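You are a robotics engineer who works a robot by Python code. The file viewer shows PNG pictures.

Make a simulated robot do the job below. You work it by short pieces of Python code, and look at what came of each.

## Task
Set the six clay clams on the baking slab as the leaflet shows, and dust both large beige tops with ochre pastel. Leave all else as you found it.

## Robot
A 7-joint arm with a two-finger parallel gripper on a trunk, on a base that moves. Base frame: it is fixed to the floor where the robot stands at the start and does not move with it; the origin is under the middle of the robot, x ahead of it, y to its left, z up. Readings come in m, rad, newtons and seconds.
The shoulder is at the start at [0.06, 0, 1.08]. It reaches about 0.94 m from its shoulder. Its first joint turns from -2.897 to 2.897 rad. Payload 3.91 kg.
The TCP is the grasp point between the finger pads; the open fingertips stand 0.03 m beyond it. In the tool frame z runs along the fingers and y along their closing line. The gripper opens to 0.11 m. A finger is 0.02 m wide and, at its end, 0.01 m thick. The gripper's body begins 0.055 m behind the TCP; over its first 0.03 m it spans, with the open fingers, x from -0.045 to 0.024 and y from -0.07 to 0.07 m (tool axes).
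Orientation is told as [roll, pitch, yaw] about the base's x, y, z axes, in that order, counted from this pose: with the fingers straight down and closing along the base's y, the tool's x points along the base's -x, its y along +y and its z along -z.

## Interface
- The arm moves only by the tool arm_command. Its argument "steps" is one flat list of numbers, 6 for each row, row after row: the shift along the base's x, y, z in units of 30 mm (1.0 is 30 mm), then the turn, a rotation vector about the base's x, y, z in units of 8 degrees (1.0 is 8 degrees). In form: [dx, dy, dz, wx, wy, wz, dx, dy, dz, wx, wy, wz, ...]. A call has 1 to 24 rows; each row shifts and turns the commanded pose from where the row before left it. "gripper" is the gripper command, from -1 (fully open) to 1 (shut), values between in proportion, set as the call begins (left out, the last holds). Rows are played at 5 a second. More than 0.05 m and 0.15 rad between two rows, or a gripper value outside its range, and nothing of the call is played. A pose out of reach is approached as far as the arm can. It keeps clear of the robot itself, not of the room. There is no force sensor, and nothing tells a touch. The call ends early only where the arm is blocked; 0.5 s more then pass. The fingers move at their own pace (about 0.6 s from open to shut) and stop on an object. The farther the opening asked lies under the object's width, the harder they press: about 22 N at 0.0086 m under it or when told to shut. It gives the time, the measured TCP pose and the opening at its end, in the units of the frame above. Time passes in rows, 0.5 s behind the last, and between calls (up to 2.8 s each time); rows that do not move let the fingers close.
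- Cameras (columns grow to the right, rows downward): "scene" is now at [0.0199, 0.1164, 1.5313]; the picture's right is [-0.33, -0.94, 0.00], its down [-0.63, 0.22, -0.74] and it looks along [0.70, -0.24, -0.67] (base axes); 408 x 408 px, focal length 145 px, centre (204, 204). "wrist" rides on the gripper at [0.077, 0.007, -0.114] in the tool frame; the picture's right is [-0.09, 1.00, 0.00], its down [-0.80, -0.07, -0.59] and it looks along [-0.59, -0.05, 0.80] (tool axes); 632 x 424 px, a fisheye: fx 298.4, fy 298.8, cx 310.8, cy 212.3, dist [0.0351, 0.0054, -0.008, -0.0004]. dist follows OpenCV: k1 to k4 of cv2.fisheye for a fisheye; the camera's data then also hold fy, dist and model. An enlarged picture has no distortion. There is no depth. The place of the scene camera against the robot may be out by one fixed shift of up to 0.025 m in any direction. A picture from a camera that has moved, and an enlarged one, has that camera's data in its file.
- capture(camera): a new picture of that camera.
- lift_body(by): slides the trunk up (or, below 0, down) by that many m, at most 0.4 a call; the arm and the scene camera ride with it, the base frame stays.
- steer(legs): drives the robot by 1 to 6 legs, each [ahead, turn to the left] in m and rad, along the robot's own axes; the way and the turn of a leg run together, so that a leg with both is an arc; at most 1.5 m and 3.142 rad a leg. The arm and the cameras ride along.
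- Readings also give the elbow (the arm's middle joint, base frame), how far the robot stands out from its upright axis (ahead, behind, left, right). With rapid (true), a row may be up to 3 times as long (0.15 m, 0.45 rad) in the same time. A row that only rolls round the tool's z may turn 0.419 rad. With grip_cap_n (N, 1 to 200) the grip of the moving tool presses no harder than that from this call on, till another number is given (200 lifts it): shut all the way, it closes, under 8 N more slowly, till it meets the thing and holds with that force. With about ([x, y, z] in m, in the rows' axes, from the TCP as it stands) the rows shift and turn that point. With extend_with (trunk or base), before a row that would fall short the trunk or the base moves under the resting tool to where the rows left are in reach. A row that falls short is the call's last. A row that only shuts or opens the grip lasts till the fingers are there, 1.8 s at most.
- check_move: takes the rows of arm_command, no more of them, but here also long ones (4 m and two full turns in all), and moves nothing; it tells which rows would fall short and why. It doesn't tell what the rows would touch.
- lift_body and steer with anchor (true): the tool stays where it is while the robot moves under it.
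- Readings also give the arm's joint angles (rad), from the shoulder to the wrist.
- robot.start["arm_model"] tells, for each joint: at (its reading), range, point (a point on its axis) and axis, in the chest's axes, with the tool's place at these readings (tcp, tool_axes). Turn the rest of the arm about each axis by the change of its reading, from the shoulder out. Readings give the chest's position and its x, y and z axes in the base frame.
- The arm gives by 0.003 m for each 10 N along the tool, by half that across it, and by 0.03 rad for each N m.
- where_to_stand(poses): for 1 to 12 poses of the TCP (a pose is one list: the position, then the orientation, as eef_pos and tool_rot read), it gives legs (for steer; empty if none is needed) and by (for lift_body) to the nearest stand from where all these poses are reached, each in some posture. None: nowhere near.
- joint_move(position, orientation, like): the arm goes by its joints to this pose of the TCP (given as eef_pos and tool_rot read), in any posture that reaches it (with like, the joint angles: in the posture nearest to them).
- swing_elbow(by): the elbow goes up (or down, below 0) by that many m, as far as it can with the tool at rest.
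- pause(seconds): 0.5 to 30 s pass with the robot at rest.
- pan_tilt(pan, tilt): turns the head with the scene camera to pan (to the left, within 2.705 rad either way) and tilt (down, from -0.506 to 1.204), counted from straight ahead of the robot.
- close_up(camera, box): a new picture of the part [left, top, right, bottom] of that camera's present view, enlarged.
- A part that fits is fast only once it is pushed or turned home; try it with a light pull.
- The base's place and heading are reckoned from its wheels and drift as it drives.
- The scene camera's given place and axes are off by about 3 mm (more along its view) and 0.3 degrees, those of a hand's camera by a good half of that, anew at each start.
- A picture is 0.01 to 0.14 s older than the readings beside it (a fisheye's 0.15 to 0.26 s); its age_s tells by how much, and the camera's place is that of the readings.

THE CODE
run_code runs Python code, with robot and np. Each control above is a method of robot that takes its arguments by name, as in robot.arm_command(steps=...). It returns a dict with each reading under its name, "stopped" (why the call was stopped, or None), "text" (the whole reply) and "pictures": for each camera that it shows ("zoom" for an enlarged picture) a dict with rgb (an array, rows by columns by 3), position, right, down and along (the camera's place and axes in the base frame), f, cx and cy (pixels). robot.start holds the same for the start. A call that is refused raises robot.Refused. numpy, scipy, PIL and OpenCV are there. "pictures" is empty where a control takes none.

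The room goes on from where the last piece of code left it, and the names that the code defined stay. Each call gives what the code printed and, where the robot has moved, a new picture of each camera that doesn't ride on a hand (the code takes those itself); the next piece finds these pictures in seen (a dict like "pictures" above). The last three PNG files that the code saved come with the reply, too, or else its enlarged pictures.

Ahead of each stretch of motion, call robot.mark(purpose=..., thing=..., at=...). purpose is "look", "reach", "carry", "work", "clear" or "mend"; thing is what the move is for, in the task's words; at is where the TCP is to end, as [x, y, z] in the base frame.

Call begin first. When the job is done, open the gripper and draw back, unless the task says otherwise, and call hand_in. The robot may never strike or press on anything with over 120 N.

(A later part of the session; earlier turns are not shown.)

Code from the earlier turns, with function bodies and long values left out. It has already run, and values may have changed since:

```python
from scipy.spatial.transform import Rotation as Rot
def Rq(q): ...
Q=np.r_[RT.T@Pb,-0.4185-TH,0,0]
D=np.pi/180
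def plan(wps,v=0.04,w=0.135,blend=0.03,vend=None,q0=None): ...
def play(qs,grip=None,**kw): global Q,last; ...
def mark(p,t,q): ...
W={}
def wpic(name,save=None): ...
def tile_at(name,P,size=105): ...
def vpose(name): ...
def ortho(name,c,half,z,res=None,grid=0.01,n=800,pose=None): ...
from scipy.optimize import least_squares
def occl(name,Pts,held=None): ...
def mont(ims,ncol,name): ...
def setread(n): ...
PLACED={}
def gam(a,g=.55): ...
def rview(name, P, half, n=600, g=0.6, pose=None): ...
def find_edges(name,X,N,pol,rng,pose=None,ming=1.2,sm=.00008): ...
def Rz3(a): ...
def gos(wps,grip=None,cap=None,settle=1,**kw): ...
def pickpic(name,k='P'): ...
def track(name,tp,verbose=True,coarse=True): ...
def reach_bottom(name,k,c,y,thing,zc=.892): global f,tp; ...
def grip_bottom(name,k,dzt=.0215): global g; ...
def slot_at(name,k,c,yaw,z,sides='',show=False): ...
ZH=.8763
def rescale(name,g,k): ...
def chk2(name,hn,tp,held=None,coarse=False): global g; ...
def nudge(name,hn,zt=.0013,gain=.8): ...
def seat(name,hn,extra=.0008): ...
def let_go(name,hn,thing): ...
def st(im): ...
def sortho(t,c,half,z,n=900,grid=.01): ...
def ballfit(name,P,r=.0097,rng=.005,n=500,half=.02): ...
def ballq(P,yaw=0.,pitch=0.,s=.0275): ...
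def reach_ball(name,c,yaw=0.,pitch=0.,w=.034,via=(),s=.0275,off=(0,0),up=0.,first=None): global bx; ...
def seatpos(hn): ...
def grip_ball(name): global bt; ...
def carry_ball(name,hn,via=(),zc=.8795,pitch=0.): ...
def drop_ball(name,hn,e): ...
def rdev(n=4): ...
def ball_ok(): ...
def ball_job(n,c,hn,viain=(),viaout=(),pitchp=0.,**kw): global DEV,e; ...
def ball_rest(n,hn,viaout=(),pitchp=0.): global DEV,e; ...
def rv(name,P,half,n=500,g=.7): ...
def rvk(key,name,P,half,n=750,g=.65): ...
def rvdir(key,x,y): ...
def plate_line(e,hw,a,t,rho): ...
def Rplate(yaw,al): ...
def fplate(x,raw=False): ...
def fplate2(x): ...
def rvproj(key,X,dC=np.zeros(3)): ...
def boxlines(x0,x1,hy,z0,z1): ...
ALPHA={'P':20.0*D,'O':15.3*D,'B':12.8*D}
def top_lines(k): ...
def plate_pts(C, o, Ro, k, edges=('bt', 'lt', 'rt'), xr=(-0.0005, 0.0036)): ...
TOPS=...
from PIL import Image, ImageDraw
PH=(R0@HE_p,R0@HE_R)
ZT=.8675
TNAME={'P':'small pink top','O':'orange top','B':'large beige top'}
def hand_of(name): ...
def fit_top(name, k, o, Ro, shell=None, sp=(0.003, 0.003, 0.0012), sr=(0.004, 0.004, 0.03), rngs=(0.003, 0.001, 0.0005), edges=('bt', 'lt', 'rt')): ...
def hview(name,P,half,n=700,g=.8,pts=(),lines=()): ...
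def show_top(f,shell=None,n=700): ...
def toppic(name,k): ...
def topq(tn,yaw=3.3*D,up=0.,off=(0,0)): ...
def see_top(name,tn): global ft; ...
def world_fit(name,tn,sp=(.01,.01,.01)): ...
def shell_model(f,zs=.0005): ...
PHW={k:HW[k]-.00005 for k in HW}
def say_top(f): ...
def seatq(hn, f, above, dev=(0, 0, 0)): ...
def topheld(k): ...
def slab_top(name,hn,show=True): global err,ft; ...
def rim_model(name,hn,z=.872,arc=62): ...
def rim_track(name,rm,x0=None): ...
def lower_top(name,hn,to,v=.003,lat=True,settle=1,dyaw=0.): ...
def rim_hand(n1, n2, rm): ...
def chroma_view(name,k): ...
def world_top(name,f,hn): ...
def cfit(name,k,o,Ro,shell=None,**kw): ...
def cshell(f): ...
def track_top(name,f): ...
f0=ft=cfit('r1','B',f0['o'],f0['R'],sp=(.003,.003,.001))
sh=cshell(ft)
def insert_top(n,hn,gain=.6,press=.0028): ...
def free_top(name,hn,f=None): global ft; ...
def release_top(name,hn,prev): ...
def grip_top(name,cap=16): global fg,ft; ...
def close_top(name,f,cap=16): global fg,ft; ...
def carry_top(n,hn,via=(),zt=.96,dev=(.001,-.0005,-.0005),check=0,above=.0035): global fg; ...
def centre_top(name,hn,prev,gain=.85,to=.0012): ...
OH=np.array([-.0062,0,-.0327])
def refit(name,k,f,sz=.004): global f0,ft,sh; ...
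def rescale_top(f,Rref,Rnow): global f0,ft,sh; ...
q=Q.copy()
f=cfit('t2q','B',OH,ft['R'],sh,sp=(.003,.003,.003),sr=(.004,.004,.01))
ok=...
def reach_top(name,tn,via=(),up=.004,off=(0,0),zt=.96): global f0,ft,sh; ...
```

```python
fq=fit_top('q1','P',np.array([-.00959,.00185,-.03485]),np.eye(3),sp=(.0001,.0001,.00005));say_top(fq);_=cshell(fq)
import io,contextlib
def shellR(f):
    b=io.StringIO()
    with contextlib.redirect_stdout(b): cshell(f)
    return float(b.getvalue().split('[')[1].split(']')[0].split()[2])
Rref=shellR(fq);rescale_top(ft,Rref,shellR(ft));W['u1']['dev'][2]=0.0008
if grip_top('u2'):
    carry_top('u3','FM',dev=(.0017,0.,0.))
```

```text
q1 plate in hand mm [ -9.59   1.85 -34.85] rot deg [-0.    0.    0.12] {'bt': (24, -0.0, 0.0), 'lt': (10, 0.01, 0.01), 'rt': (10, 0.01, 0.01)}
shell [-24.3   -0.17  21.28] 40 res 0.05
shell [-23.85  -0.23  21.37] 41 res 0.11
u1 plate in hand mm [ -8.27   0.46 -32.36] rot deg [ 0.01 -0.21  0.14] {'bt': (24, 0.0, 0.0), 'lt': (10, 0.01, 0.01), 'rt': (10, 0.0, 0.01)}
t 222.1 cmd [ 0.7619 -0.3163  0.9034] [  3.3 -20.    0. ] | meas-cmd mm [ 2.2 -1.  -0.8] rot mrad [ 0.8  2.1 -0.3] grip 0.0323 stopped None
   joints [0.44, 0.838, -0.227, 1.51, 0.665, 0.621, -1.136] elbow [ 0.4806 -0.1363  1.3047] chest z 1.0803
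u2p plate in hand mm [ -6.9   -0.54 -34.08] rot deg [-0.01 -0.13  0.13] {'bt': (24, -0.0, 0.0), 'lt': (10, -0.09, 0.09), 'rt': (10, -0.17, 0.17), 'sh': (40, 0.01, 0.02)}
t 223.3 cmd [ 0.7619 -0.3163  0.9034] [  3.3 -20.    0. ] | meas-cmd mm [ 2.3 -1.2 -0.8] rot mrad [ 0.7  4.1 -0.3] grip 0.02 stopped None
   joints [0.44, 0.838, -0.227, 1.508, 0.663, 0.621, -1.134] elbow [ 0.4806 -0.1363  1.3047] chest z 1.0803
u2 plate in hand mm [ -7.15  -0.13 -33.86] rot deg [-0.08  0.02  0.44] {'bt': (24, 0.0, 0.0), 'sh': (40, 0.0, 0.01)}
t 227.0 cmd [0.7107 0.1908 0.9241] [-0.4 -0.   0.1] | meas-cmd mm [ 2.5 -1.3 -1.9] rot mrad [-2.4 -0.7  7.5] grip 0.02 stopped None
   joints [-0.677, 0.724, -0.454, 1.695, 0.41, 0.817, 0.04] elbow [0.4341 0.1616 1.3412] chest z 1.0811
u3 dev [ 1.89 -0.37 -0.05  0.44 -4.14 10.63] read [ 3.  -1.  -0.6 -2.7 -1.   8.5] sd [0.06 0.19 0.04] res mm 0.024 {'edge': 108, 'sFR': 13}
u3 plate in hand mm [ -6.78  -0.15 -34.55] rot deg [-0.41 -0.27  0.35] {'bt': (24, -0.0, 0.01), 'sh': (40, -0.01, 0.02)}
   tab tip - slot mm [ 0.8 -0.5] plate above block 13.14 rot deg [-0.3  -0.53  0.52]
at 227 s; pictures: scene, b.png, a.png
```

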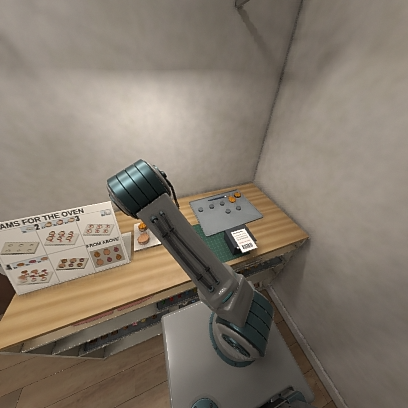

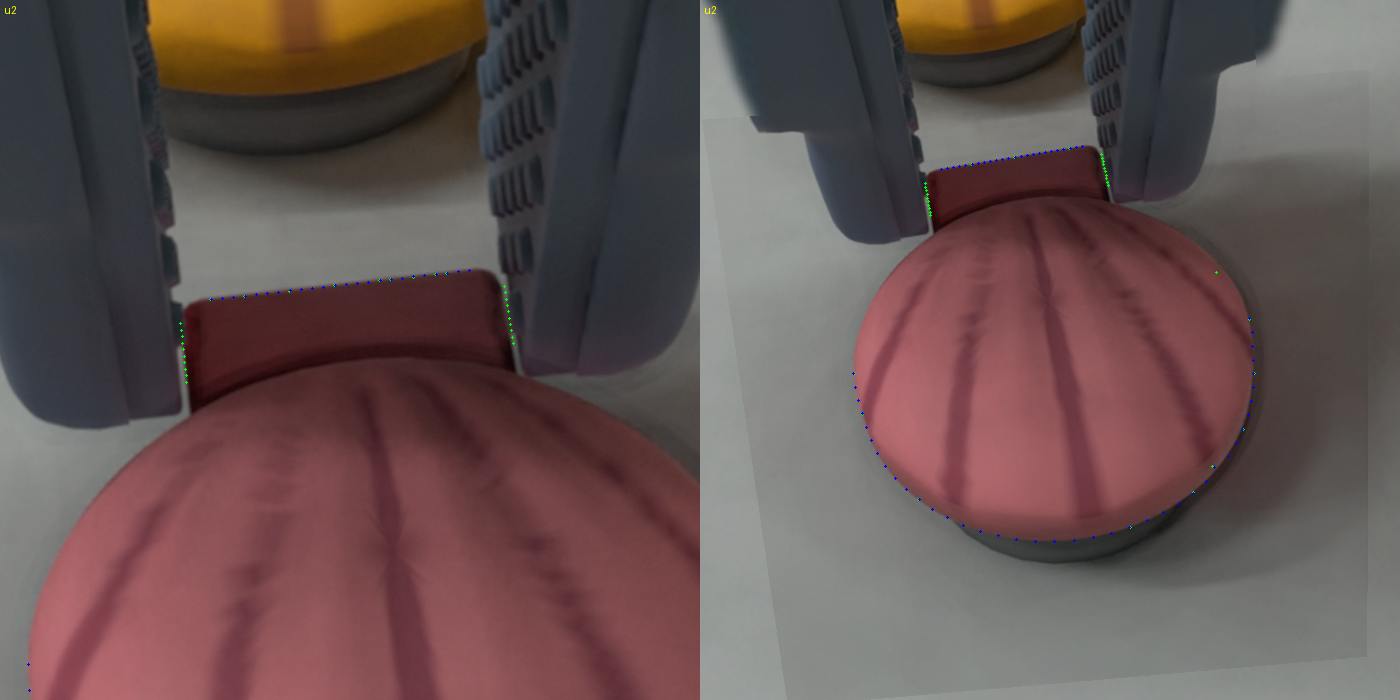

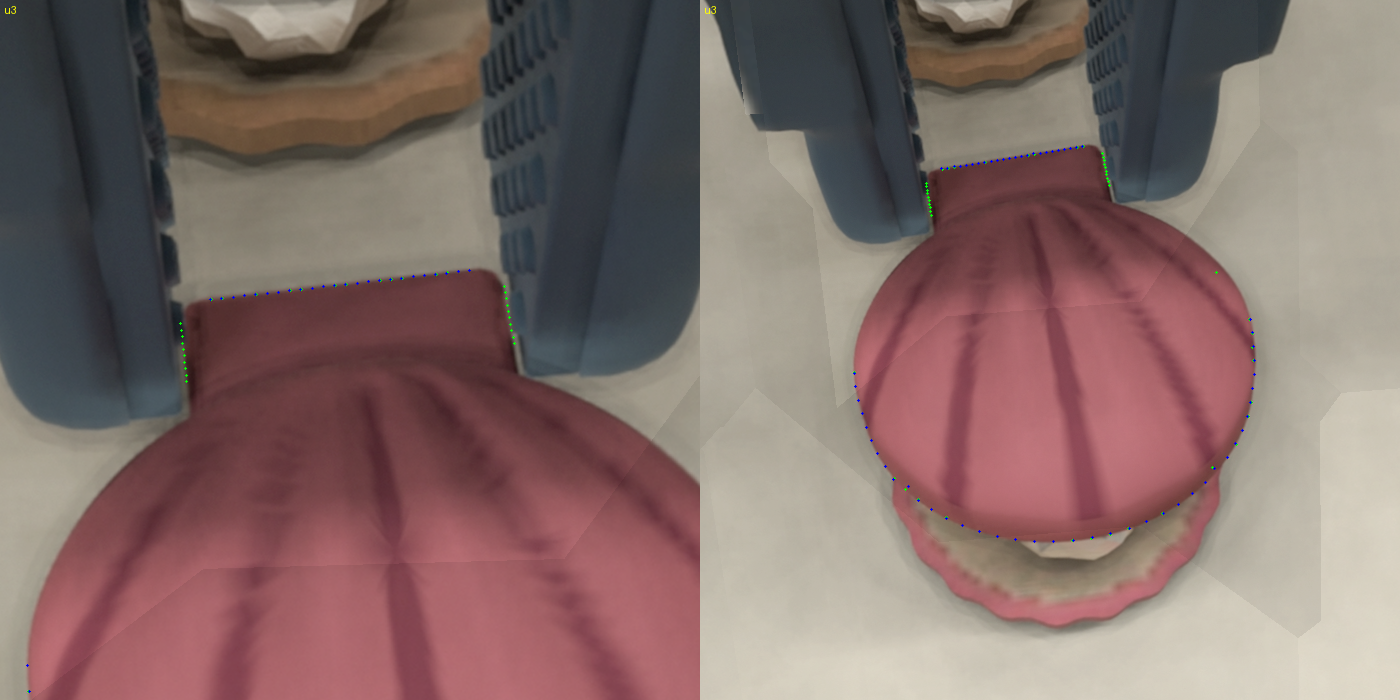

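```python
err[0]+=.0003;devz=W['u3']['dev'][2];ok=False
if insert_top('u4','FM',gain=.7,press=.0016): ok=release_top('u5','FM','u4b')
if ok: reach_top('v1','O2',off=(-.0015,.001),up=.003)
```

```text
t 228.2 cmd [0.71   0.1912 0.9178] [-0.4 -0.   0.1] | meas-cmd mm [ 2.2 -1.7  0. ] rot mrad [-2.4 -0.7  9.5] grip 0.02 stopped None
   joints [-0.674, 0.731, -0.449, 1.7, 0.415, 0.801, 0.037] elbow [0.4361 0.1626 1.3412] chest z 1.0811
u4a dev [ 1.56 -0.59 -0.36  1.57 -4.47 10.95] read [ 1.6 -1.6  0.2 -2.  -0.7  9.9] sd [0.05 0.19 0.04] res mm 0.025 {'edge': 105, 'sFR': 13}
u4a plate in hand mm [ -6.78  -0.12 -34.54] rot deg [-0.41 -0.38  0.42] {'bt': (24, -0.0, 0.0), 'sh': (41, 0.0, 0.02)}
   tab tip - slot mm [-0.26 -0.28] plate above block 6.54 rot deg [-0.24 -0.66  0.61]
t 229.3 cmd [0.7101 0.1913 0.9096] [-0.4 -0.   0.1] | meas-cmd mm [ 1.2 -1.7  1. ] rot mrad [-2.4 -0.7  7.5] grip 0.02 stopped None
   joints [-0.668, 0.744, -0.442, 1.702, 0.419, 0.791, 0.033] elbow [0.4388 0.1593 1.3371] chest z 1.0811
u4b dev [ 1.47 -0.76  1.5   1.73 -5.42 10.56] read [ 1.5 -2.   1.5 -2.2 -0.5  7.7] sd [0.05 0.19 0.04] res mm 0.027 {'edge': 102, 'sFR': 11}
u4b plate in hand mm [ -6.85  -0.08 -34.45] rot deg [-0.45  0.4   0.49] {'bt': (24, -0.0, 0.01), 'sh': (39, 0.0, 0.02)}
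   tab tip - slot mm [-0.4  -0.28] plate above block 0.34 rot deg [-0.27  0.07  0.65]
t 229.6 cmd [0.7101 0.1913 0.9099] [-0.4 -0.   0.1] | meas-cmd mm [ 1.2 -1.6  0.7] rot mrad [-2.4 -0.7  7.5] grip 0.02 stopped None
   joints [-0.668, 0.744, -0.442, 1.702, 0.419, 0.791, 0.035] elbow [0.4388 0.1593 1.3371] chest z 1.0811
t 230.2 cmd [0.7101 0.1913 0.9099] [-0.4 -0.   0.1] | meas-cmd mm [ 2.5 -2.4 -0.6] rot mrad [-2.4 -0.7  7.5] grip 0.0293 stopped None
   joints [-0.668, 0.745, -0.442, 1.702, 0.419, 0.789, 0.033] elbow [0.4402 0.1644 1.3373] chest z 1.081
u5 dev [ 1.55 -0.63 -0.22  0.78 -3.66 10.46] read [ 1.8 -2.1 -0.3 -2.2 -1.2  7.8] sd [0.05 0.17 0.04] res mm 0.018 {'edge': 100, 'sFR': 11}
u5 plate in hand mm [ -6.92   0.02 -32.82] rot deg [-0.58  0.3   0.37] {'bt': (24, -0.01, 0.03), 'lt': (10, 0.07, 0.08), 'rt': (10, 0.04, 0.04), 'sh': (40, -0.0, 0.03)}
   root - slot mm [-0.44 -0.03] plate above block 0.57 rot deg [-0.45  0.07  0.53] lip z 0.8923 tips above block 2.21
t 234.2 cmd [ 0.8494 -0.3107  0.9037] [  3.3 -15.3   0. ] | meas-cmd mm [ 3.8 -1.1 -2.5] rot mrad [-0.8 -2.   2.1] grip 0.0362 stopped None
   joints [0.346, 1.063, -0.319, 1.047, 0.546, 0.885, -0.845] elbow [ 0.5346 -0.1239  1.2341] chest z 1.0808
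v1 plate in hand mm [ -7.05   0.24 -34.02] rot deg [-0.03  0.08  0.11] {'bt': (24, 0.0, 0.01), 'lt': (10, 0.0, 0.01), 'rt': (10, -0.01, 0.02)}
   world [ 0.8542 -0.3117  0.8673]
shell [-27.74  -0.33  26.21] 42 res 0.18
at 234 s; pictures: scene, c.png, a.png
```

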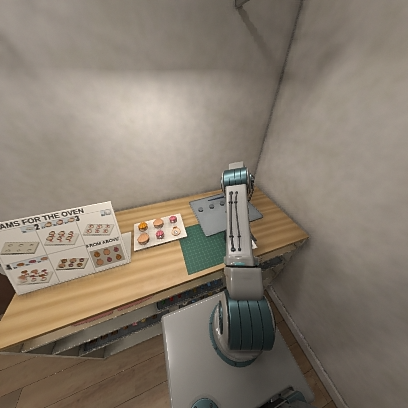

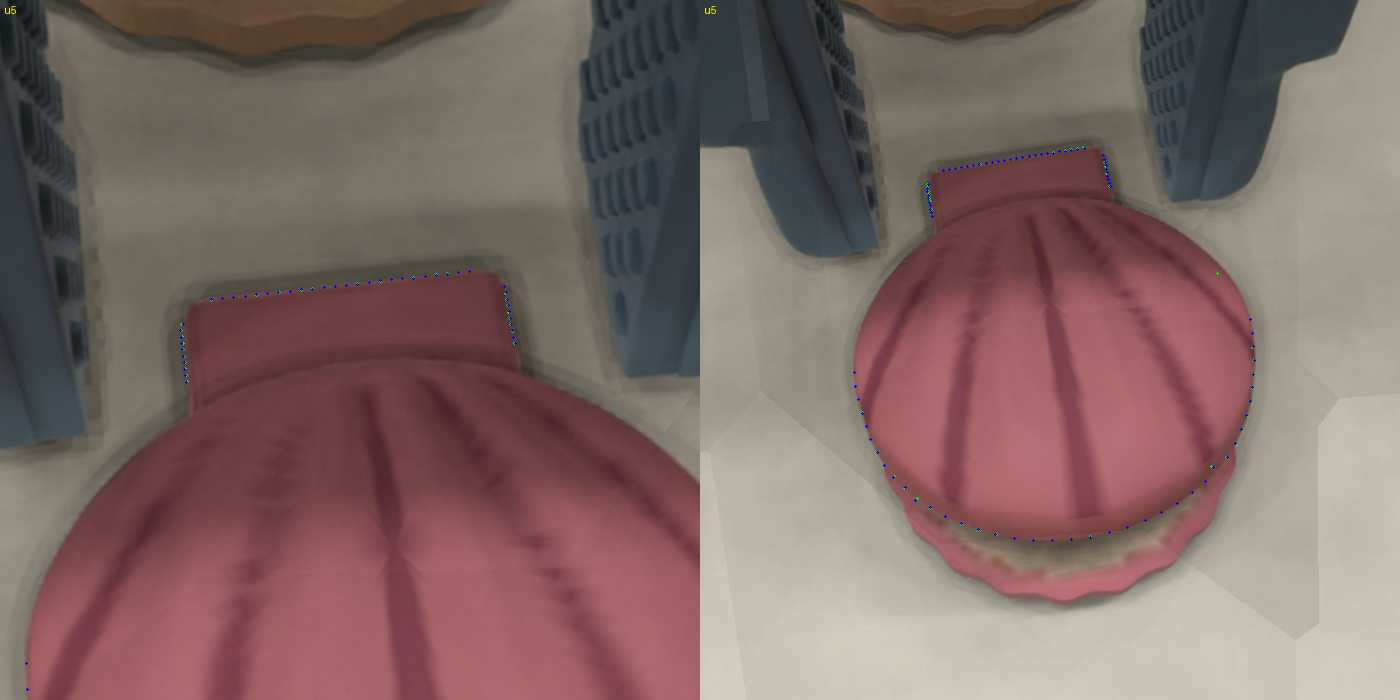

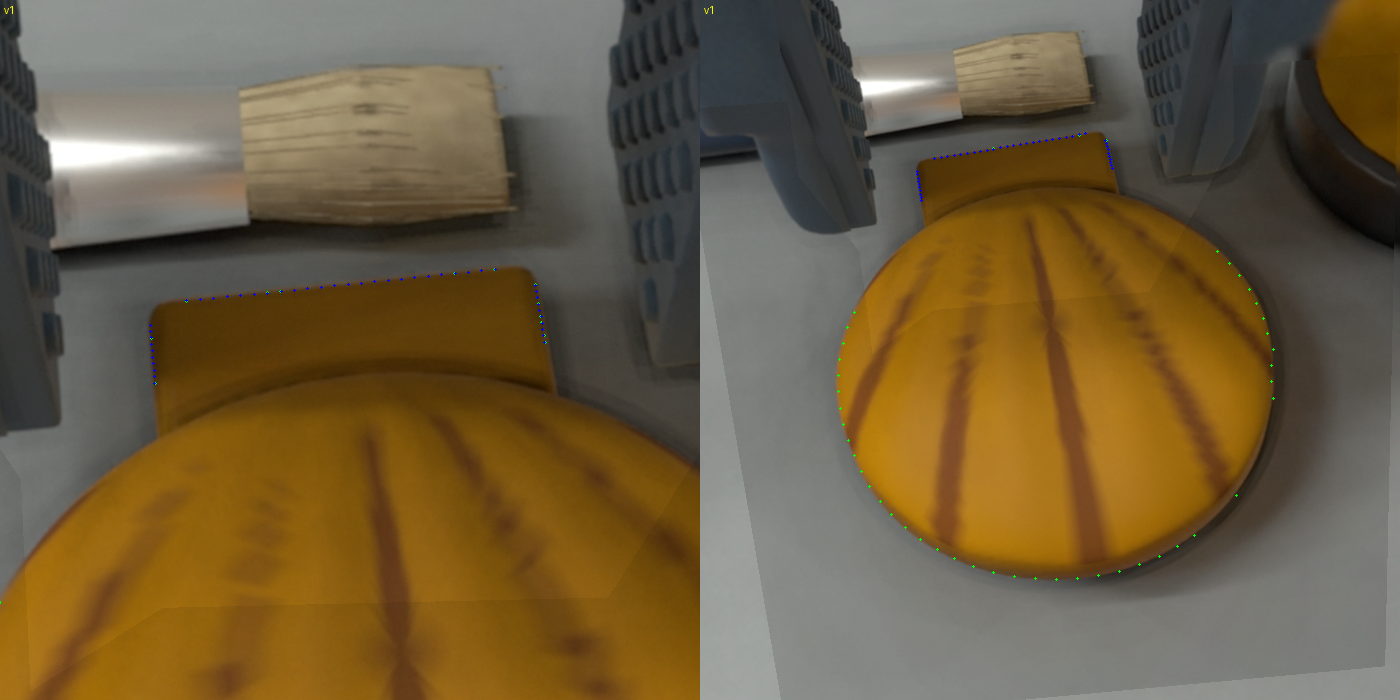

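```python
wpic('v1b');setread('v1b')
for P_ in([.884,-.32,.861],[.883,-.29,.861],[.870,-.377,.868],[.881,-.25,.861],[.88,-.21,.861],[.878,-.165,.861]): tile_at('v1b',np.array(P_),110 if P_[1]>-.37 else 125)
gam(W['v1b']['rgb'],.8).resize((1264,848),Image.LANCZOS).save('c.png')
if close_top('v2',ft):
    carry_top('v3','FR',dev=(.0017,-.0003,0.))
```

```text
t 235.0 cmd [ 0.8494 -0.3107  0.9037] [  3.3 -15.3   0. ] | meas-cmd mm [ 3.  -0.  -3.1] rot mrad [-0.8 -2.   2.1] grip 0.0242 stopped None
   joints [0.346, 1.061, -0.319, 1.052, 0.546, 0.883, -0.846] elbow [ 0.5342 -0.127   1.2302] chest z 1.0808
v2 plate in hand mm [ -7.27  -0.13 -34.43] rot deg [-0.05  0.05  0.09] {'bt': (24, -0.0, 0.01), 'sh': (42, -0.0, 0.01)}
t 238.5 cmd [0.7131 0.1067 0.9246] [ 0.5 -0.   0.1] | meas-cmd mm [ 2.4 -1.3 -2.2] rot mrad [ 2.1 -3.1  6.6] grip 0.0242 stopped None
   joints [-0.517, 0.679, -0.433, 1.777, 0.391, 0.768, -0.127] elbow [0.4463 0.1188 1.3542] chest z 1.0816
v3 dev [ 3.16 -0.1  -1.51  1.42 -3.07  9.29] read [ 2.4 -1.1 -1.8  0.7 -2.3  6.5] sd [0.12 0.25 0.31] res mm 0.026 {'edge': 79}
v3 plate in hand mm [ -7.15  -0.23 -34.72] rot deg [-0.46  0.12 -0.04] {'bt': (24, -0.0, 0.01), 'sh': (40, -0.01, 0.04)}
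   tab tip - slot mm [1.72 0.03] plate above block 12.07 rot deg [-0.33 -0.11  0.41]
at 239 s; pictures: scene, c.png, b.png, a.png
```

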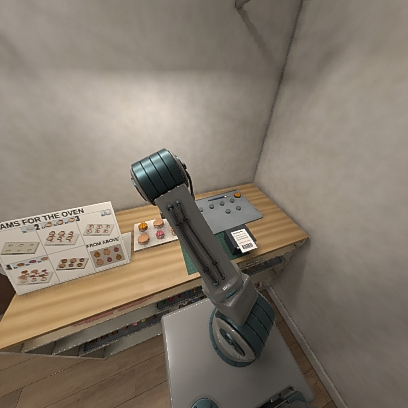

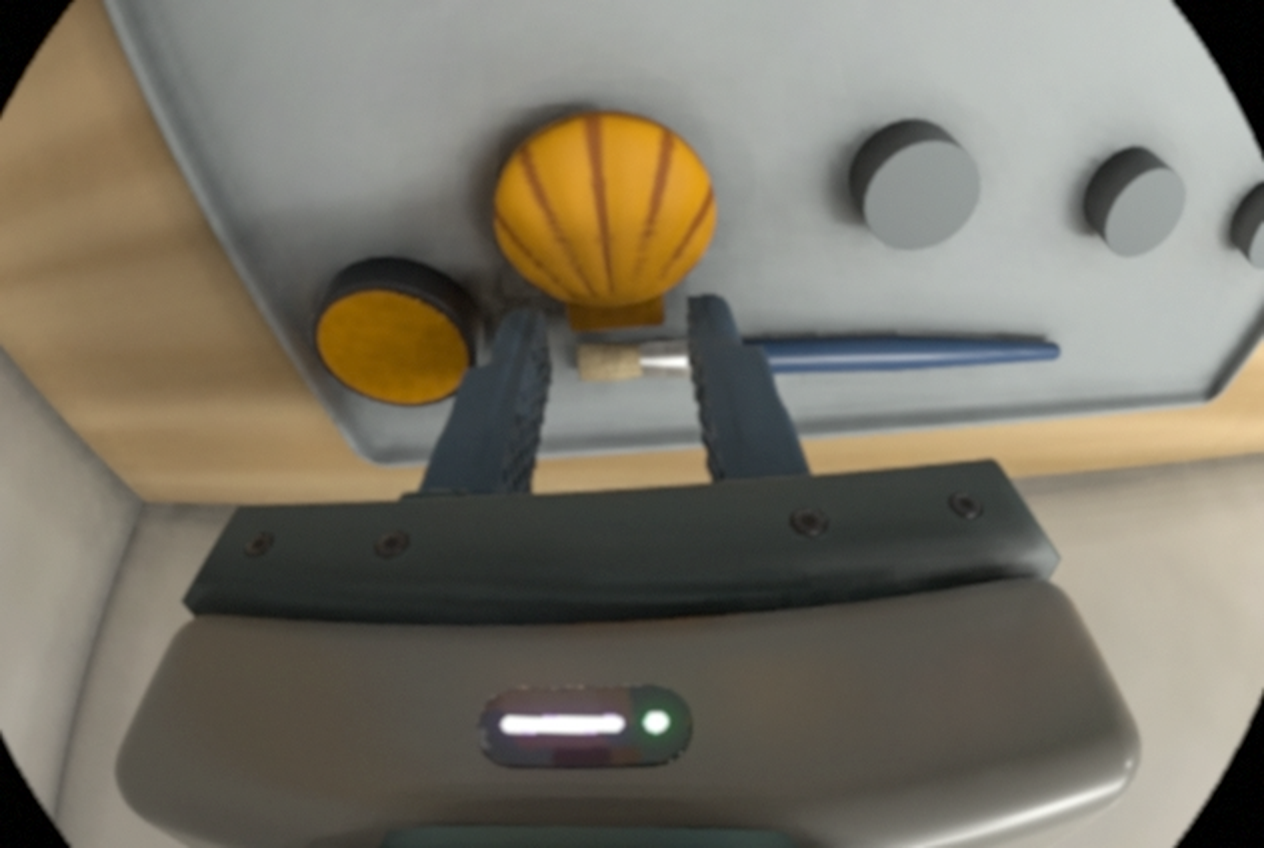

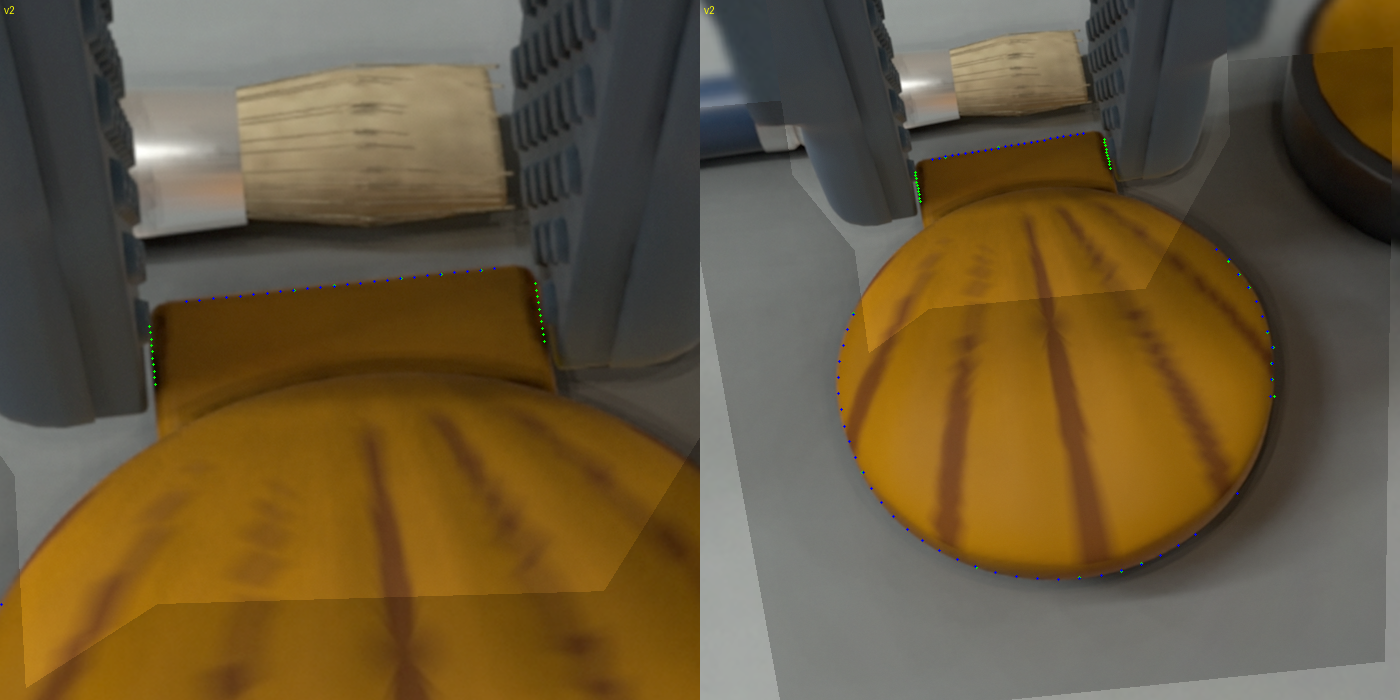

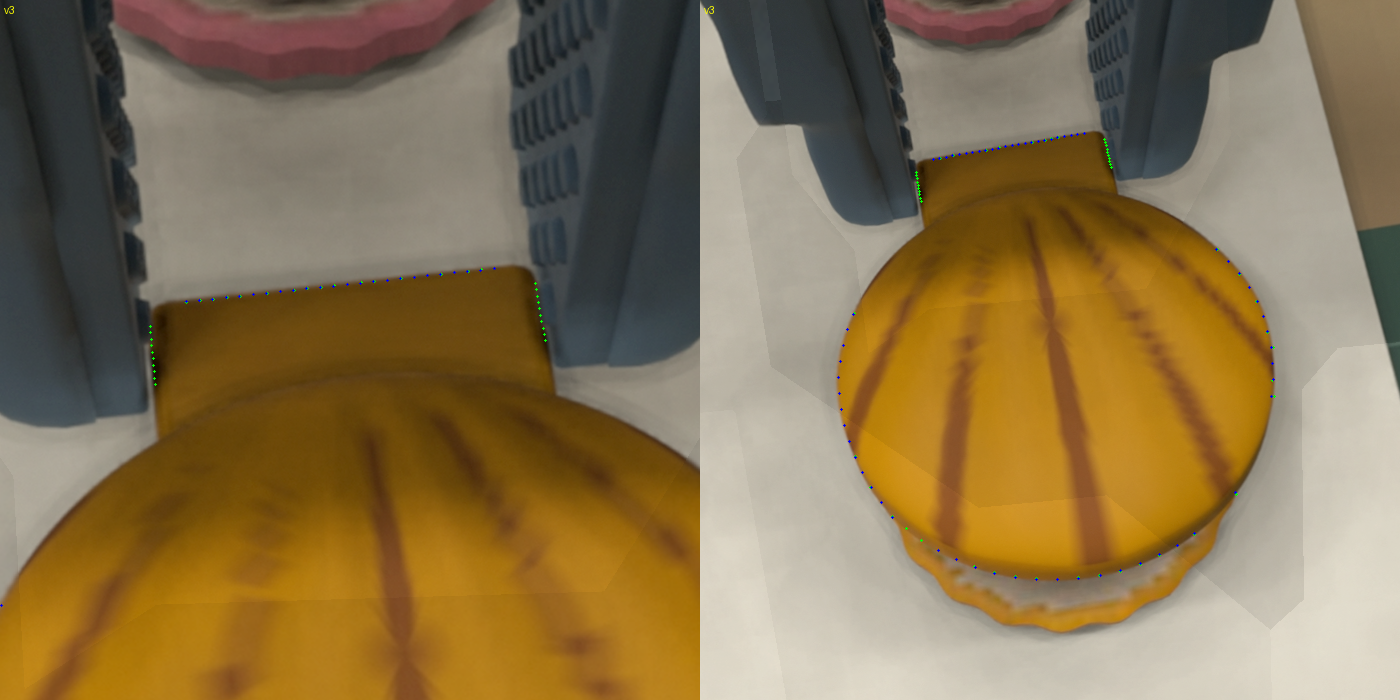

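```python
centre_top('v4','FR','v3',gain=.8)
ok=False
if np.abs(err[:2]).max()<.0011:
    devz=W['v4']['dev'][2]
    if insert_top('v5','FR',press=.0016): ok=release_top('v6','FR','v5b')
print(ok)
gam(W['v6']['rgb'],.8).resize((1264,848),Image.LANCZOS).save('b.png')
```

```text
t 239.4 cmd [0.7117 0.1067 0.9221] [ 0.5 -0.   0.1] | meas-cmd mm [ 4.  -2.4 -1. ] rot mrad [ 2.2 -5.1  6.7] grip 0.0242 stopped None
   joints [-0.517, 0.679, -0.431, 1.782, 0.393, 0.761, -0.129] elbow [0.4463 0.1188 1.3542] chest z 1.0815
v4 dev [ 3.17 -0.33 -0.61  1.86 -4.95 10.02] read [ 3.2 -2.2 -0.9  1.  -4.5  7.7] sd [0.11 0.25 0.32] res mm 0.023 {'edge': 77}
v4 plate in hand mm [ -7.2   -0.18 -34.62] rot deg [-0.2   0.09  0.06] {'bt': (24, 0.0, 0.01), 'sh': (38, 0.0, 0.02)}
   tab tip - slot mm [ 0.39 -0.12] plate above block 10.57 rot deg [-0.05 -0.24  0.54]
t 240.3 cmd [0.7115 0.1068 0.9179] [ 0.5 -0.   0.1] | meas-cmd mm [ 2.9 -1.3  0.7] rot mrad [ 1.2 -6.1  5.6] grip 0.0242 stopped None
   joints [-0.515, 0.684, -0.428, 1.785, 0.394, 0.75, -0.131] elbow [0.4472 0.1187 1.3516] chest z 1.0816
v5a dev [ 3.   -0.08  0.61  1.01 -5.7   9.71] read [ 3.2 -1.6  0.5  0.3 -5.1  7.5] sd [0.11 0.25 0.32] res mm 0.029 {'edge': 76}
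v5a plate in hand mm [ -7.22  -0.16 -34.57] rot deg [-0.16  0.06  0.1 ] {'bt': (24, -0.0, 0.0), 'sh': (39, 0.0, 0.02)}
   tab tip - slot mm [0.01 0.2 ] plate above block 7.56 rot deg [-0.05 -0.31  0.57]
t 241.4 cmd [0.7115 0.1067 0.9087] [ 0.5 -0.   0.1] | meas-cmd mm [ 2.3 -1.4  0.6] rot mrad [ 2.2 -6.1  5.7] grip 0.0242 stopped None
   joints [-0.527, 0.702, -0.443, 1.791, 0.428, 0.738, -0.157] elbow [0.4485 0.1266 1.3459] chest z 1.0808
v5b dev [ 2.77 -0.16  0.87  2.07 -6.5   9.67] read [ 3.2 -1.6  1.2  1.6 -6.   6.2] sd [0.09 0.24 0.32] res mm 0.027 {'edge': 73}
v5b plate in hand mm [ -7.23  -0.15 -34.58] rot deg [-0.15  0.14  0.11] {'bt': (24, -0.0, 0.0), 'sh': (37, 0.0, 0.03)}
   tab tip - slot mm [-0.22  0.08] plate above block -1.35 rot deg [ 0.01 -0.28  0.57]
t 241.7 cmd [0.7115 0.1067 0.9087] [ 0.5 -0.   0.1] | meas-cmd mm [ 2.3 -1.4  0.6] rot mrad [ 2.2 -6.1  5.7] grip 0.0242 stopped None
   joints [-0.527, 0.702, -0.443, 1.791, 0.428, 0.738, -0.155] elbow [0.4485 0.1266 1.3459] chest z 1.0808
t 242.3 cmd [0.7115 0.1067 0.9087] [ 0.5 -0.   0.1] | meas-cmd mm [ 1.2 -2.  -2.5] rot mrad [4.1 1.9 5.6] grip 0.0334 stopped None
   joints [-0.522, 0.705, -0.44, 1.789, 0.429, 0.744, -0.161] elbow [0.4514 0.1209 1.3471] chest z 1.0807
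v6 dev [ 1.61 -0.73 -1.72  4.41  2.08  9.61] read [ 1.9 -2.3 -2.3  3.6  2.5  7.1] sd [0.09 0.24 0.33] res mm 0.023 {'edge': 70}
v6 plate in hand mm [ -5.98   0.32 -31.91] rot deg [-0.1  -8.03  0.47] {'bt': (19, 0.0, 0.14), 'lt': (10, -0.02, 0.02), 'rt': (10, -0.03, 0.03), 'sh': (28, 0.03, 0.2)}
   root - slot mm [-0.49  0.06] plate above block -1.21 rot deg [ 0.23 -7.96  0.9 ] lip z 0.8819 tips above block -0.51
False
at 242 s; pictures: scene, a.png, c.png, b.png
```

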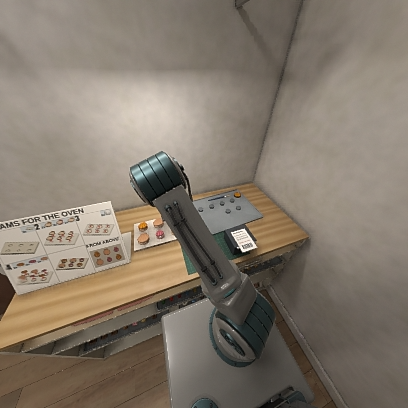

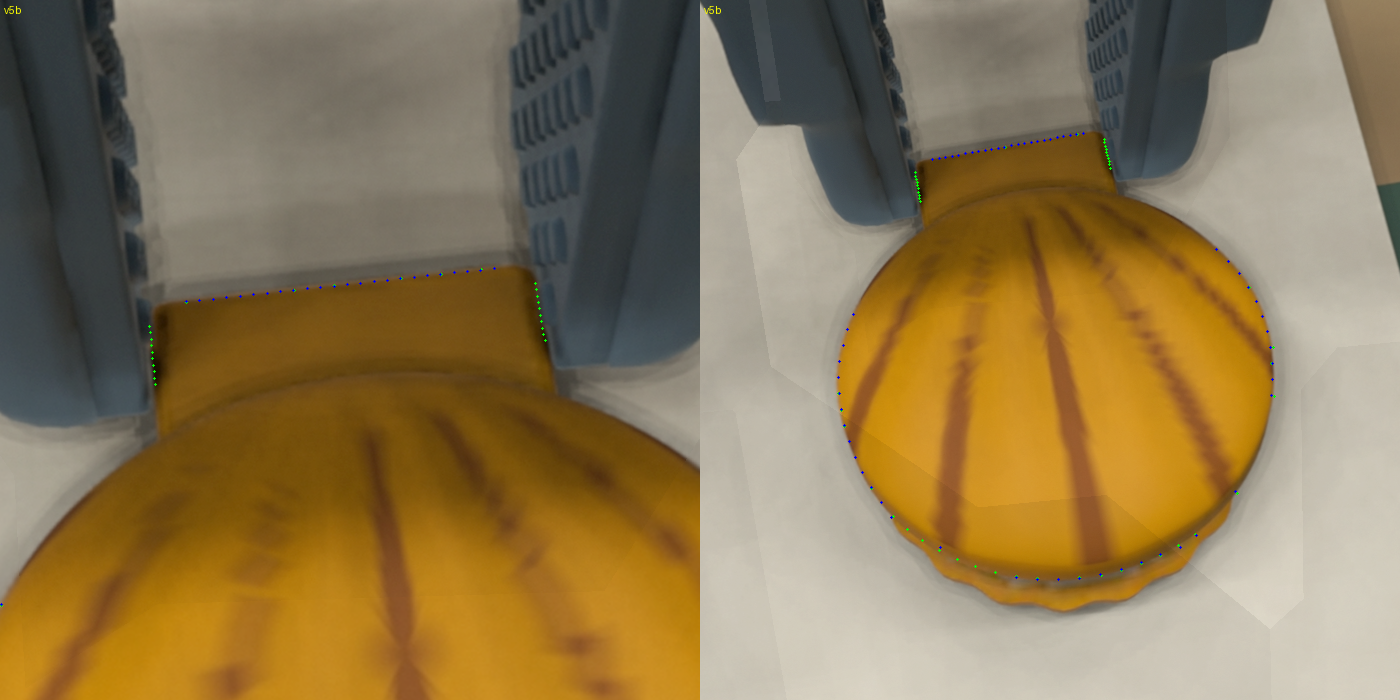

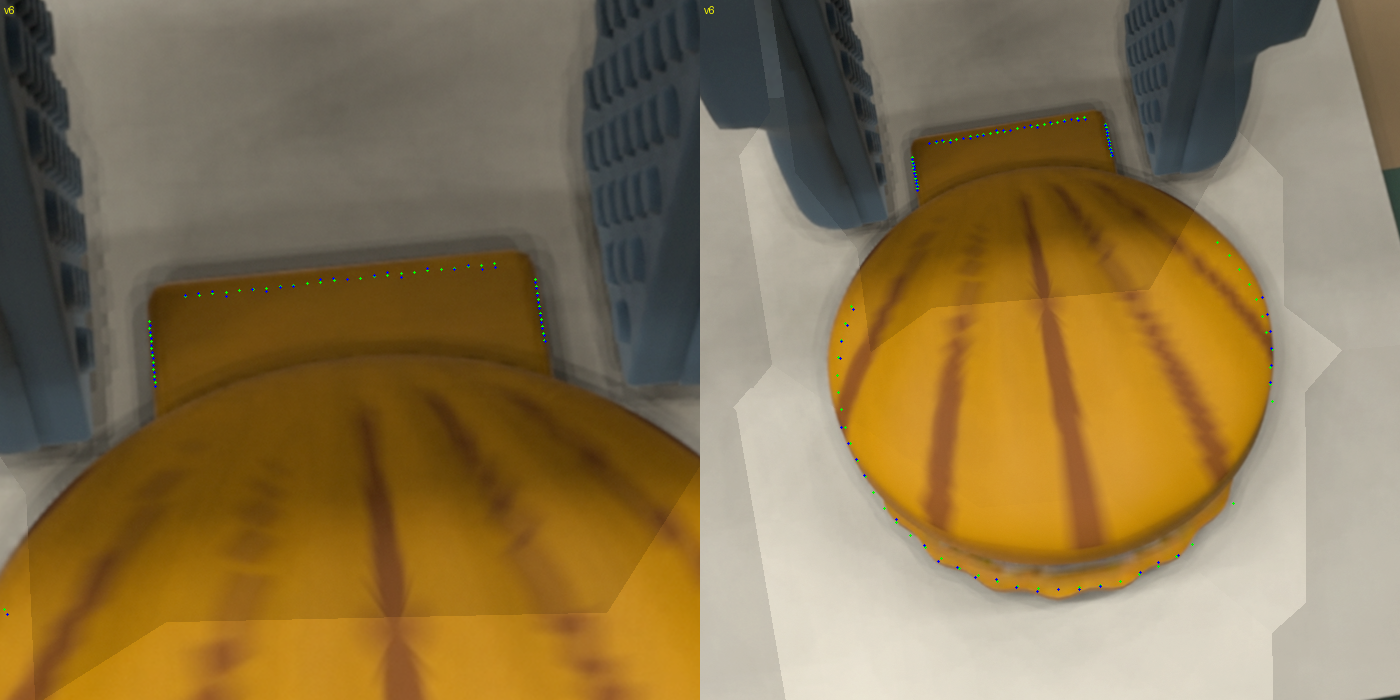

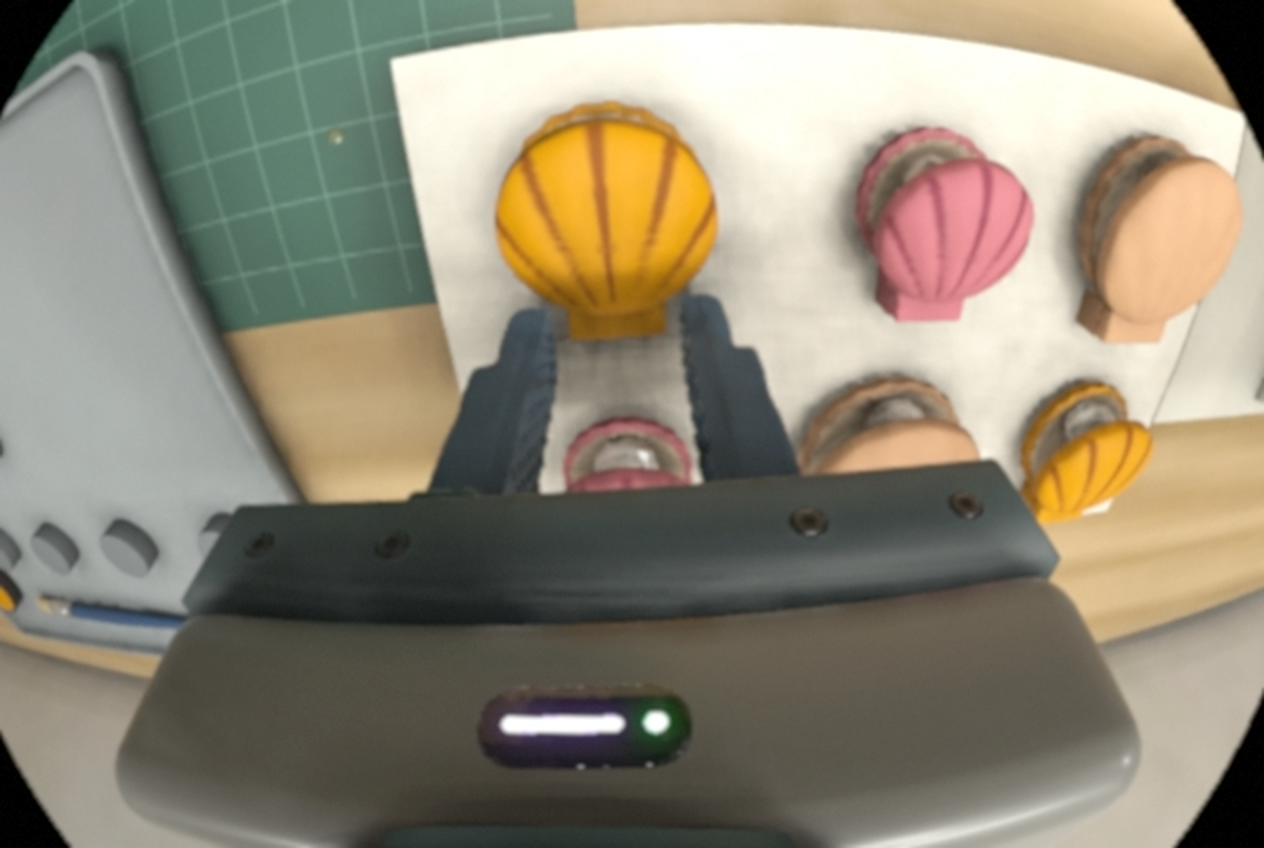

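```python
T,H=hand_of('v6');p=PLACED['FR']
o=H.T@(np.r_[p['slot'],ZH-.001]-T);Ro=H.T@Rz3(p['yaw']+.5*D)
ft=cfit('v6','O',o,Ro,sh,sp=(.003,.003,.003),sr=(.03,.05,.04),rngs=(.0012,.0007,.0004));say_top(ft);o,Rw=world_top('v6',ft,'FR')
PLACED['FR']['top']=dict(name='v6',f=ft,sh=sh,o=o,Rw=Rw)
mont(show_top(ft,sh),2,'a.png')
ims=[]
for hn in('FM','FL','BL','BR'):
    P_=np.r_[PLACED[hn]['c']+[.003,0],.88];tile_at('v6',P_,110);ims.append(rvk('t','v6',P_,.042,700,.8))
mont(ims,2,'b.png')
for hn,p in PLACED.items():
    t=p['top']
    if 'o' not in t: t['o'],t['Rw']=world_top(t['name'],t['f'],hn)
    print(hn,t['o'].round(4),(Rot.from_matrix(t['Rw']).as_rotvec()/D).round(1))
```

```text
v6 plate in hand mm [ -5.5    0.28 -32.12] rot deg [-0.67  0.16 -0.22] {'bt': (24, -0.0, 0.01), 'lt': (10, 0.0, 0.01), 'rt': (10, 0.0, 0.01), 'sh': (37, -0.0, 0.03)}
   root - slot mm [-0.01  0.02] plate above block -1.43 rot deg [-0.36  0.23  0.24] lip z 0.8891 tips above block -0.51
   root - slot mm [0.71 0.17] plate above block 0.56 rot deg [-0.27 -1.79  0.13] lip z 0.8909 tips above block -0.72
BR [0.7904 0.1052 0.8769] [-0.3 -1.8  0.1]
FM [0.7049 0.1908 0.8769] [-0.5  0.1  0.5]
BM [0.797  0.1899 0.8765] [ 0.2 -1.4 -0. ]
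BL [0.7947 0.2752 0.8762] [-0.3 -0.5  0.6]
FR [0.7076 0.1063 0.8749] [-0.4  0.2  0.2]
FL [0.7132 0.2737 0.8769] [-0.  -1.5 -0.3]
at 242 s; pictures: a.png, b.png
```

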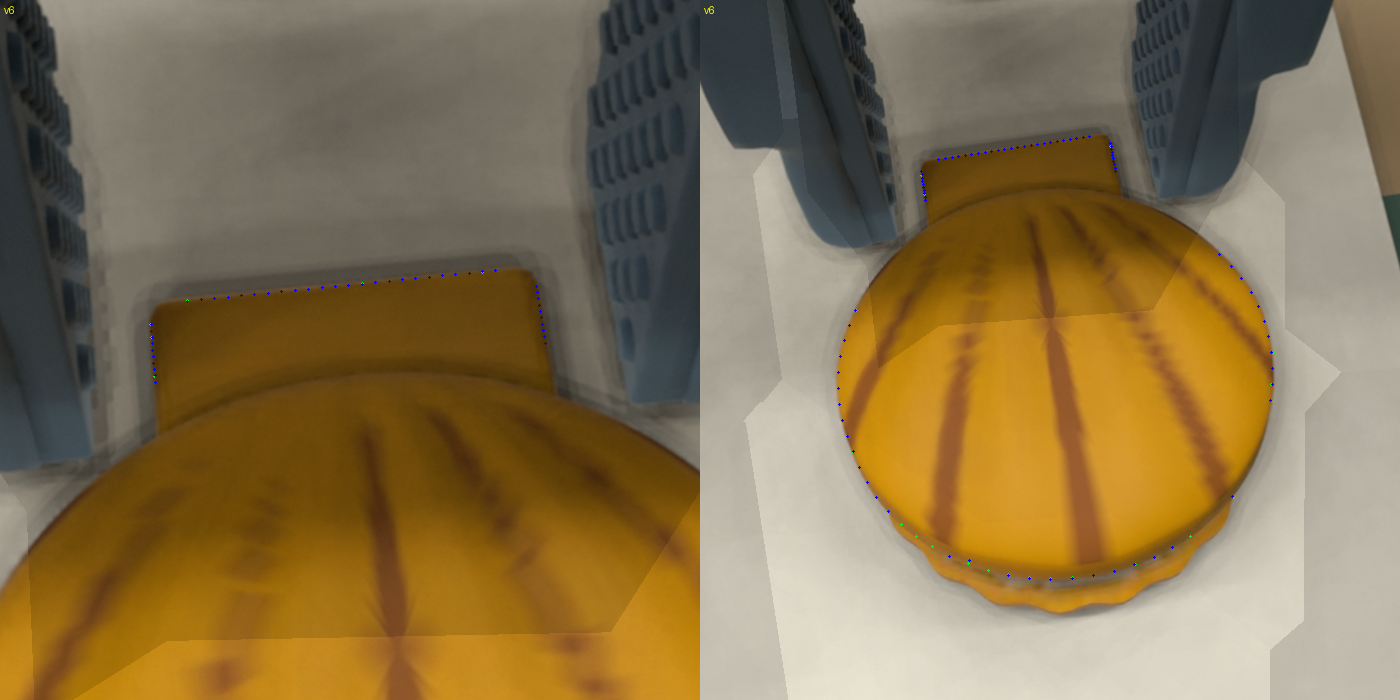

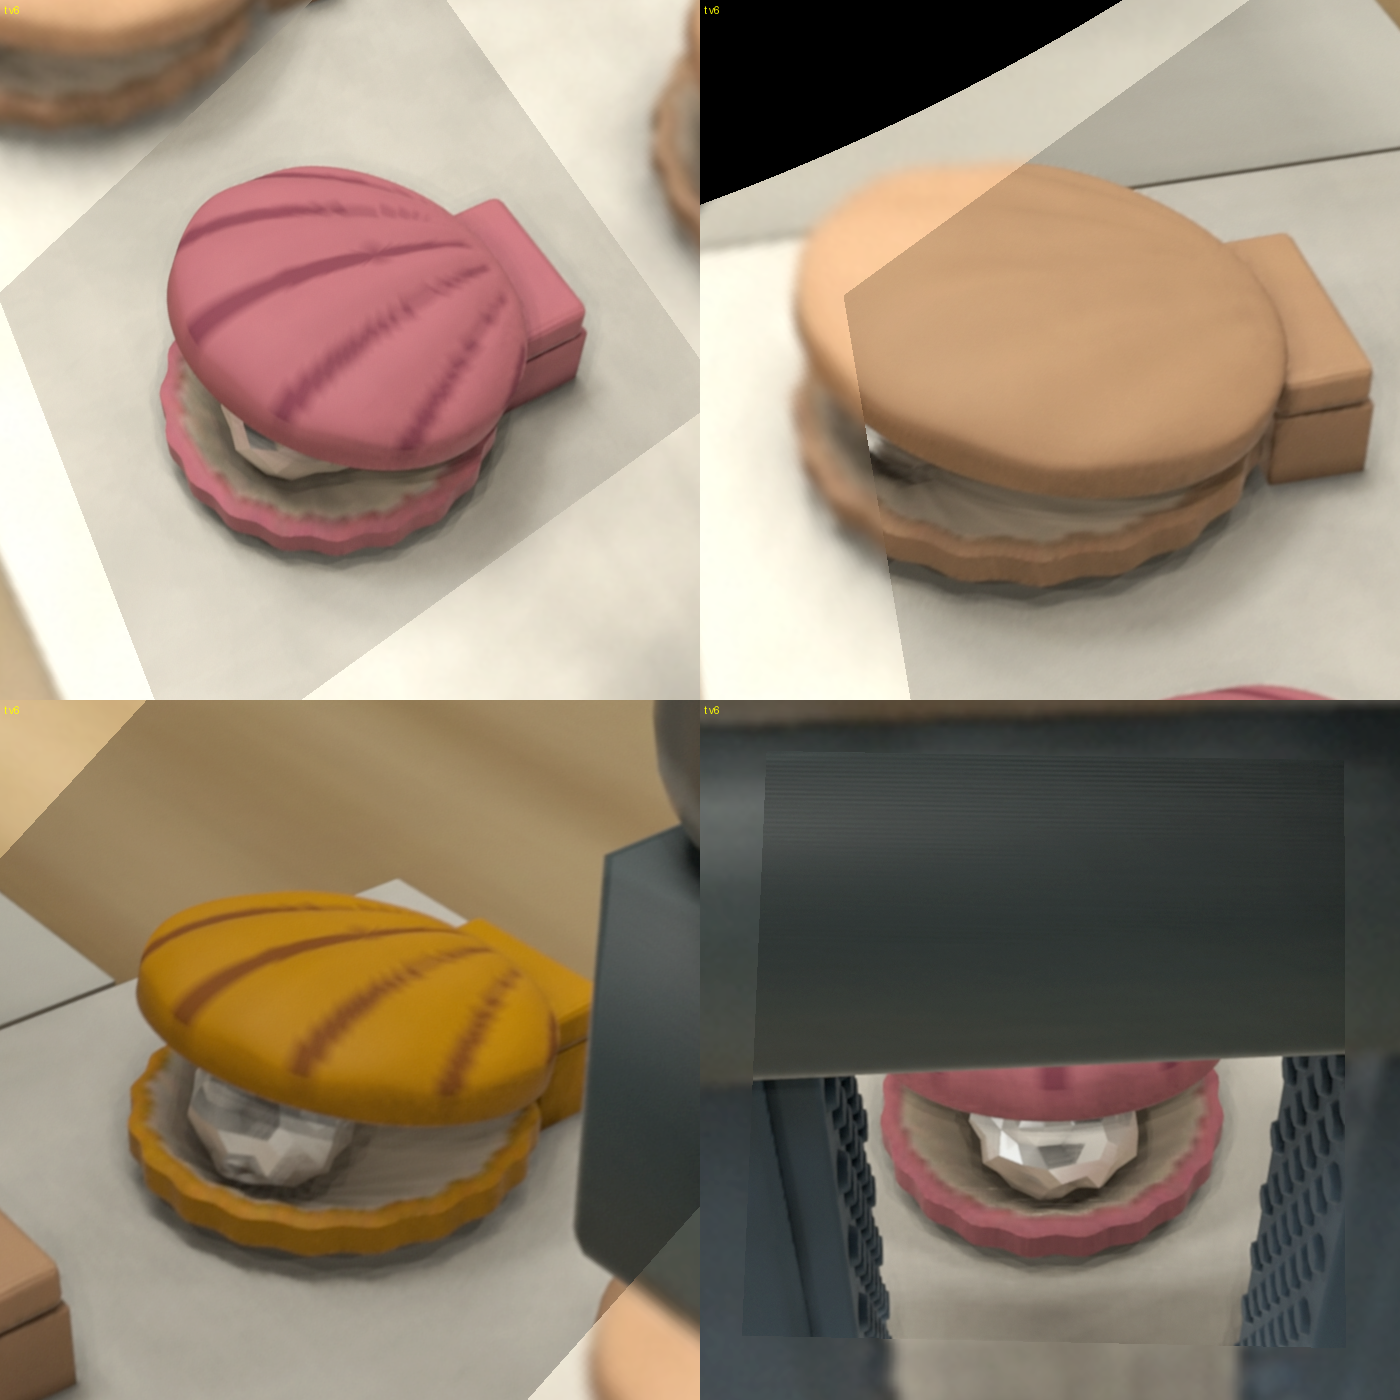

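```python
def top_frame(hn):
    t=PLACED[hn]['top'];return t['o'],Rz3(PLACED[hn]['yaw'])@t['Rw']@Rot.from_euler('y',ALPHA['B']).as_matrix()
tt=np.linspace(0,np.pi/2,200)
def prof(x):
    cx,R_,z0,Hd,n,zb=x[:6]
    return np.r_[R_,R_*np.cos(tt).clip(0)**(2/n)],np.r_[zb,z0+Hd*np.sin(tt)**(2/n)]
def contour(x,C,o,Rl,m=60):
    c=Rl.T@(C-o)-[x[0],0,0];r,z=prof(x);d=np.array([0,0,x[2]])-c;d/=np.linalg.norm(d);a=np.cross(d,[0,1,.3]);a/=np.linalg.norm(a);b=np.cross(d,a)
    X=[];N=[]
    for ph in np.linspace(0,2*np.pi,m,endpoint=False):
        n0=np.cos(ph)*a+np.sin(ph)*b;n=n0.copy()
        for _ in range(5):
            h=np.hypot(*n[:2]);j=np.argmax(h*r+n[2]*z);p=np.r_[n[:2]/h*r[j],z[j]];e=p-c;n=n0-d*(n0@e)/(d@e);n/=np.linalg.norm(n)
        X.append(p+[x[0],0,0]);N.append(n)
    return np.array(X),np.array(N)
x=np.array([-.0325,.029,.002,.007,2.3,-.002])
views=[('t6','FL'),('u5','FL'),('v6','FL'),('v3','FL'),('r5','BM'),('s7','BM'),('s3','BM'),('t3','BM'),('t6','BM')]
for rng in(.003,.0015,.0008):
    obs=[]
    for name,hn in views:
        o,Rl=top_frame(hn);C,R=vpose(name);P,N=contour(x,C,o,Rl);X=o+P@Rl.T;NN=N@Rl.T
        keep=(N[:,2]>-.05)&~((P[:,0]>-.012)&(N[:,2]<.25));sv=W[name].pop('held',None);keep&=~occl(name,X)
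        if sv: W[name]['held']=sv
        if not keep.any(): continue
        rays,ok,_=find_edges(name,X[keep],NN[keep],np.zeros(keep.sum()),rng,ming=1.5);d=rays[ok]@R.T;n=NN[keep][ok];n=n-d*(n*d).sum(1)[:,None];n/=np.linalg.norm(n,axis=1)[:,None]
        obs.append((name,hn,Rl.T@(C-o),n@Rl))
    def f(x):
        r,z=prof(x);out=[]
        for _,_,c,n in obs: out+=list(((np.hypot(n[:,0],n[:,1])[:,None]*r+n[:,2:]*z).max(1)+n[:,0]*x[0]-n@c)/.0002)
        return np.r_[out,(x[5]+.002)/.001,(x[4]-2.2)/.4,(x[2]-.002)/.002]
    s=least_squares(f,x,loss='soft_l1',x_scale=[1e-3]*4+[.2,1e-3]);x=s.x
print(x*1e3,np.median(np.abs(s.fun))*.2,[(a,b,len(n)) for a,b,c,n in obs]);DOME=x.copy()
ims=[]
for name,hn in [views[i] for i in(0,1,2,5,6,7)]:
    o,Rl=top_frame(hn);C,R=vpose(name);P,N=contour(x,C,o,Rl);Pc=o+Rl@[x[0],0,.002];im=rvk('t',name,Pc,.04,500,.8);im=rview(name,Pc,.04,500,.8);d=ImageDraw.Draw(im)
    for px,py in rvproj('t',o+P@Rl.T): d.ellipse([px-1,py-1,px+1,py+1],fill=(0,160,0))
    ims.append(im)
mont(ims,3,'a.png')
mont([ortho('v1b',[.882,-.265],(.04,.14),.861,n=1500)[0],ortho('o1',[.882,-.265],(.04,.14),.861,n=1500)[0],ortho('t1b',[.882,-.265],(.04,.14),.861,n=1500)[0]],1,'b.png')
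mont([rview(n,[.870,-.377,.866],.035,700,.7) for n in('v1b','o1')],2,'c.png')
```

```text
[ -32.5079   29.0711    4.6352   10.1756 1653.5137   -1.3178] 0.11115109859000626 [('t6', 'FL', 36), ('u5', 'FL', 34), ('v6', 'FL', 19), ('v3', 'FL', 30), ('r5', 'BM', 35), ('s7', 'BM', 32), ('s3', 'BM', 33), ('t3', 'BM', 7)]
at 242 s; pictures: a.png, b.png, c.png
```

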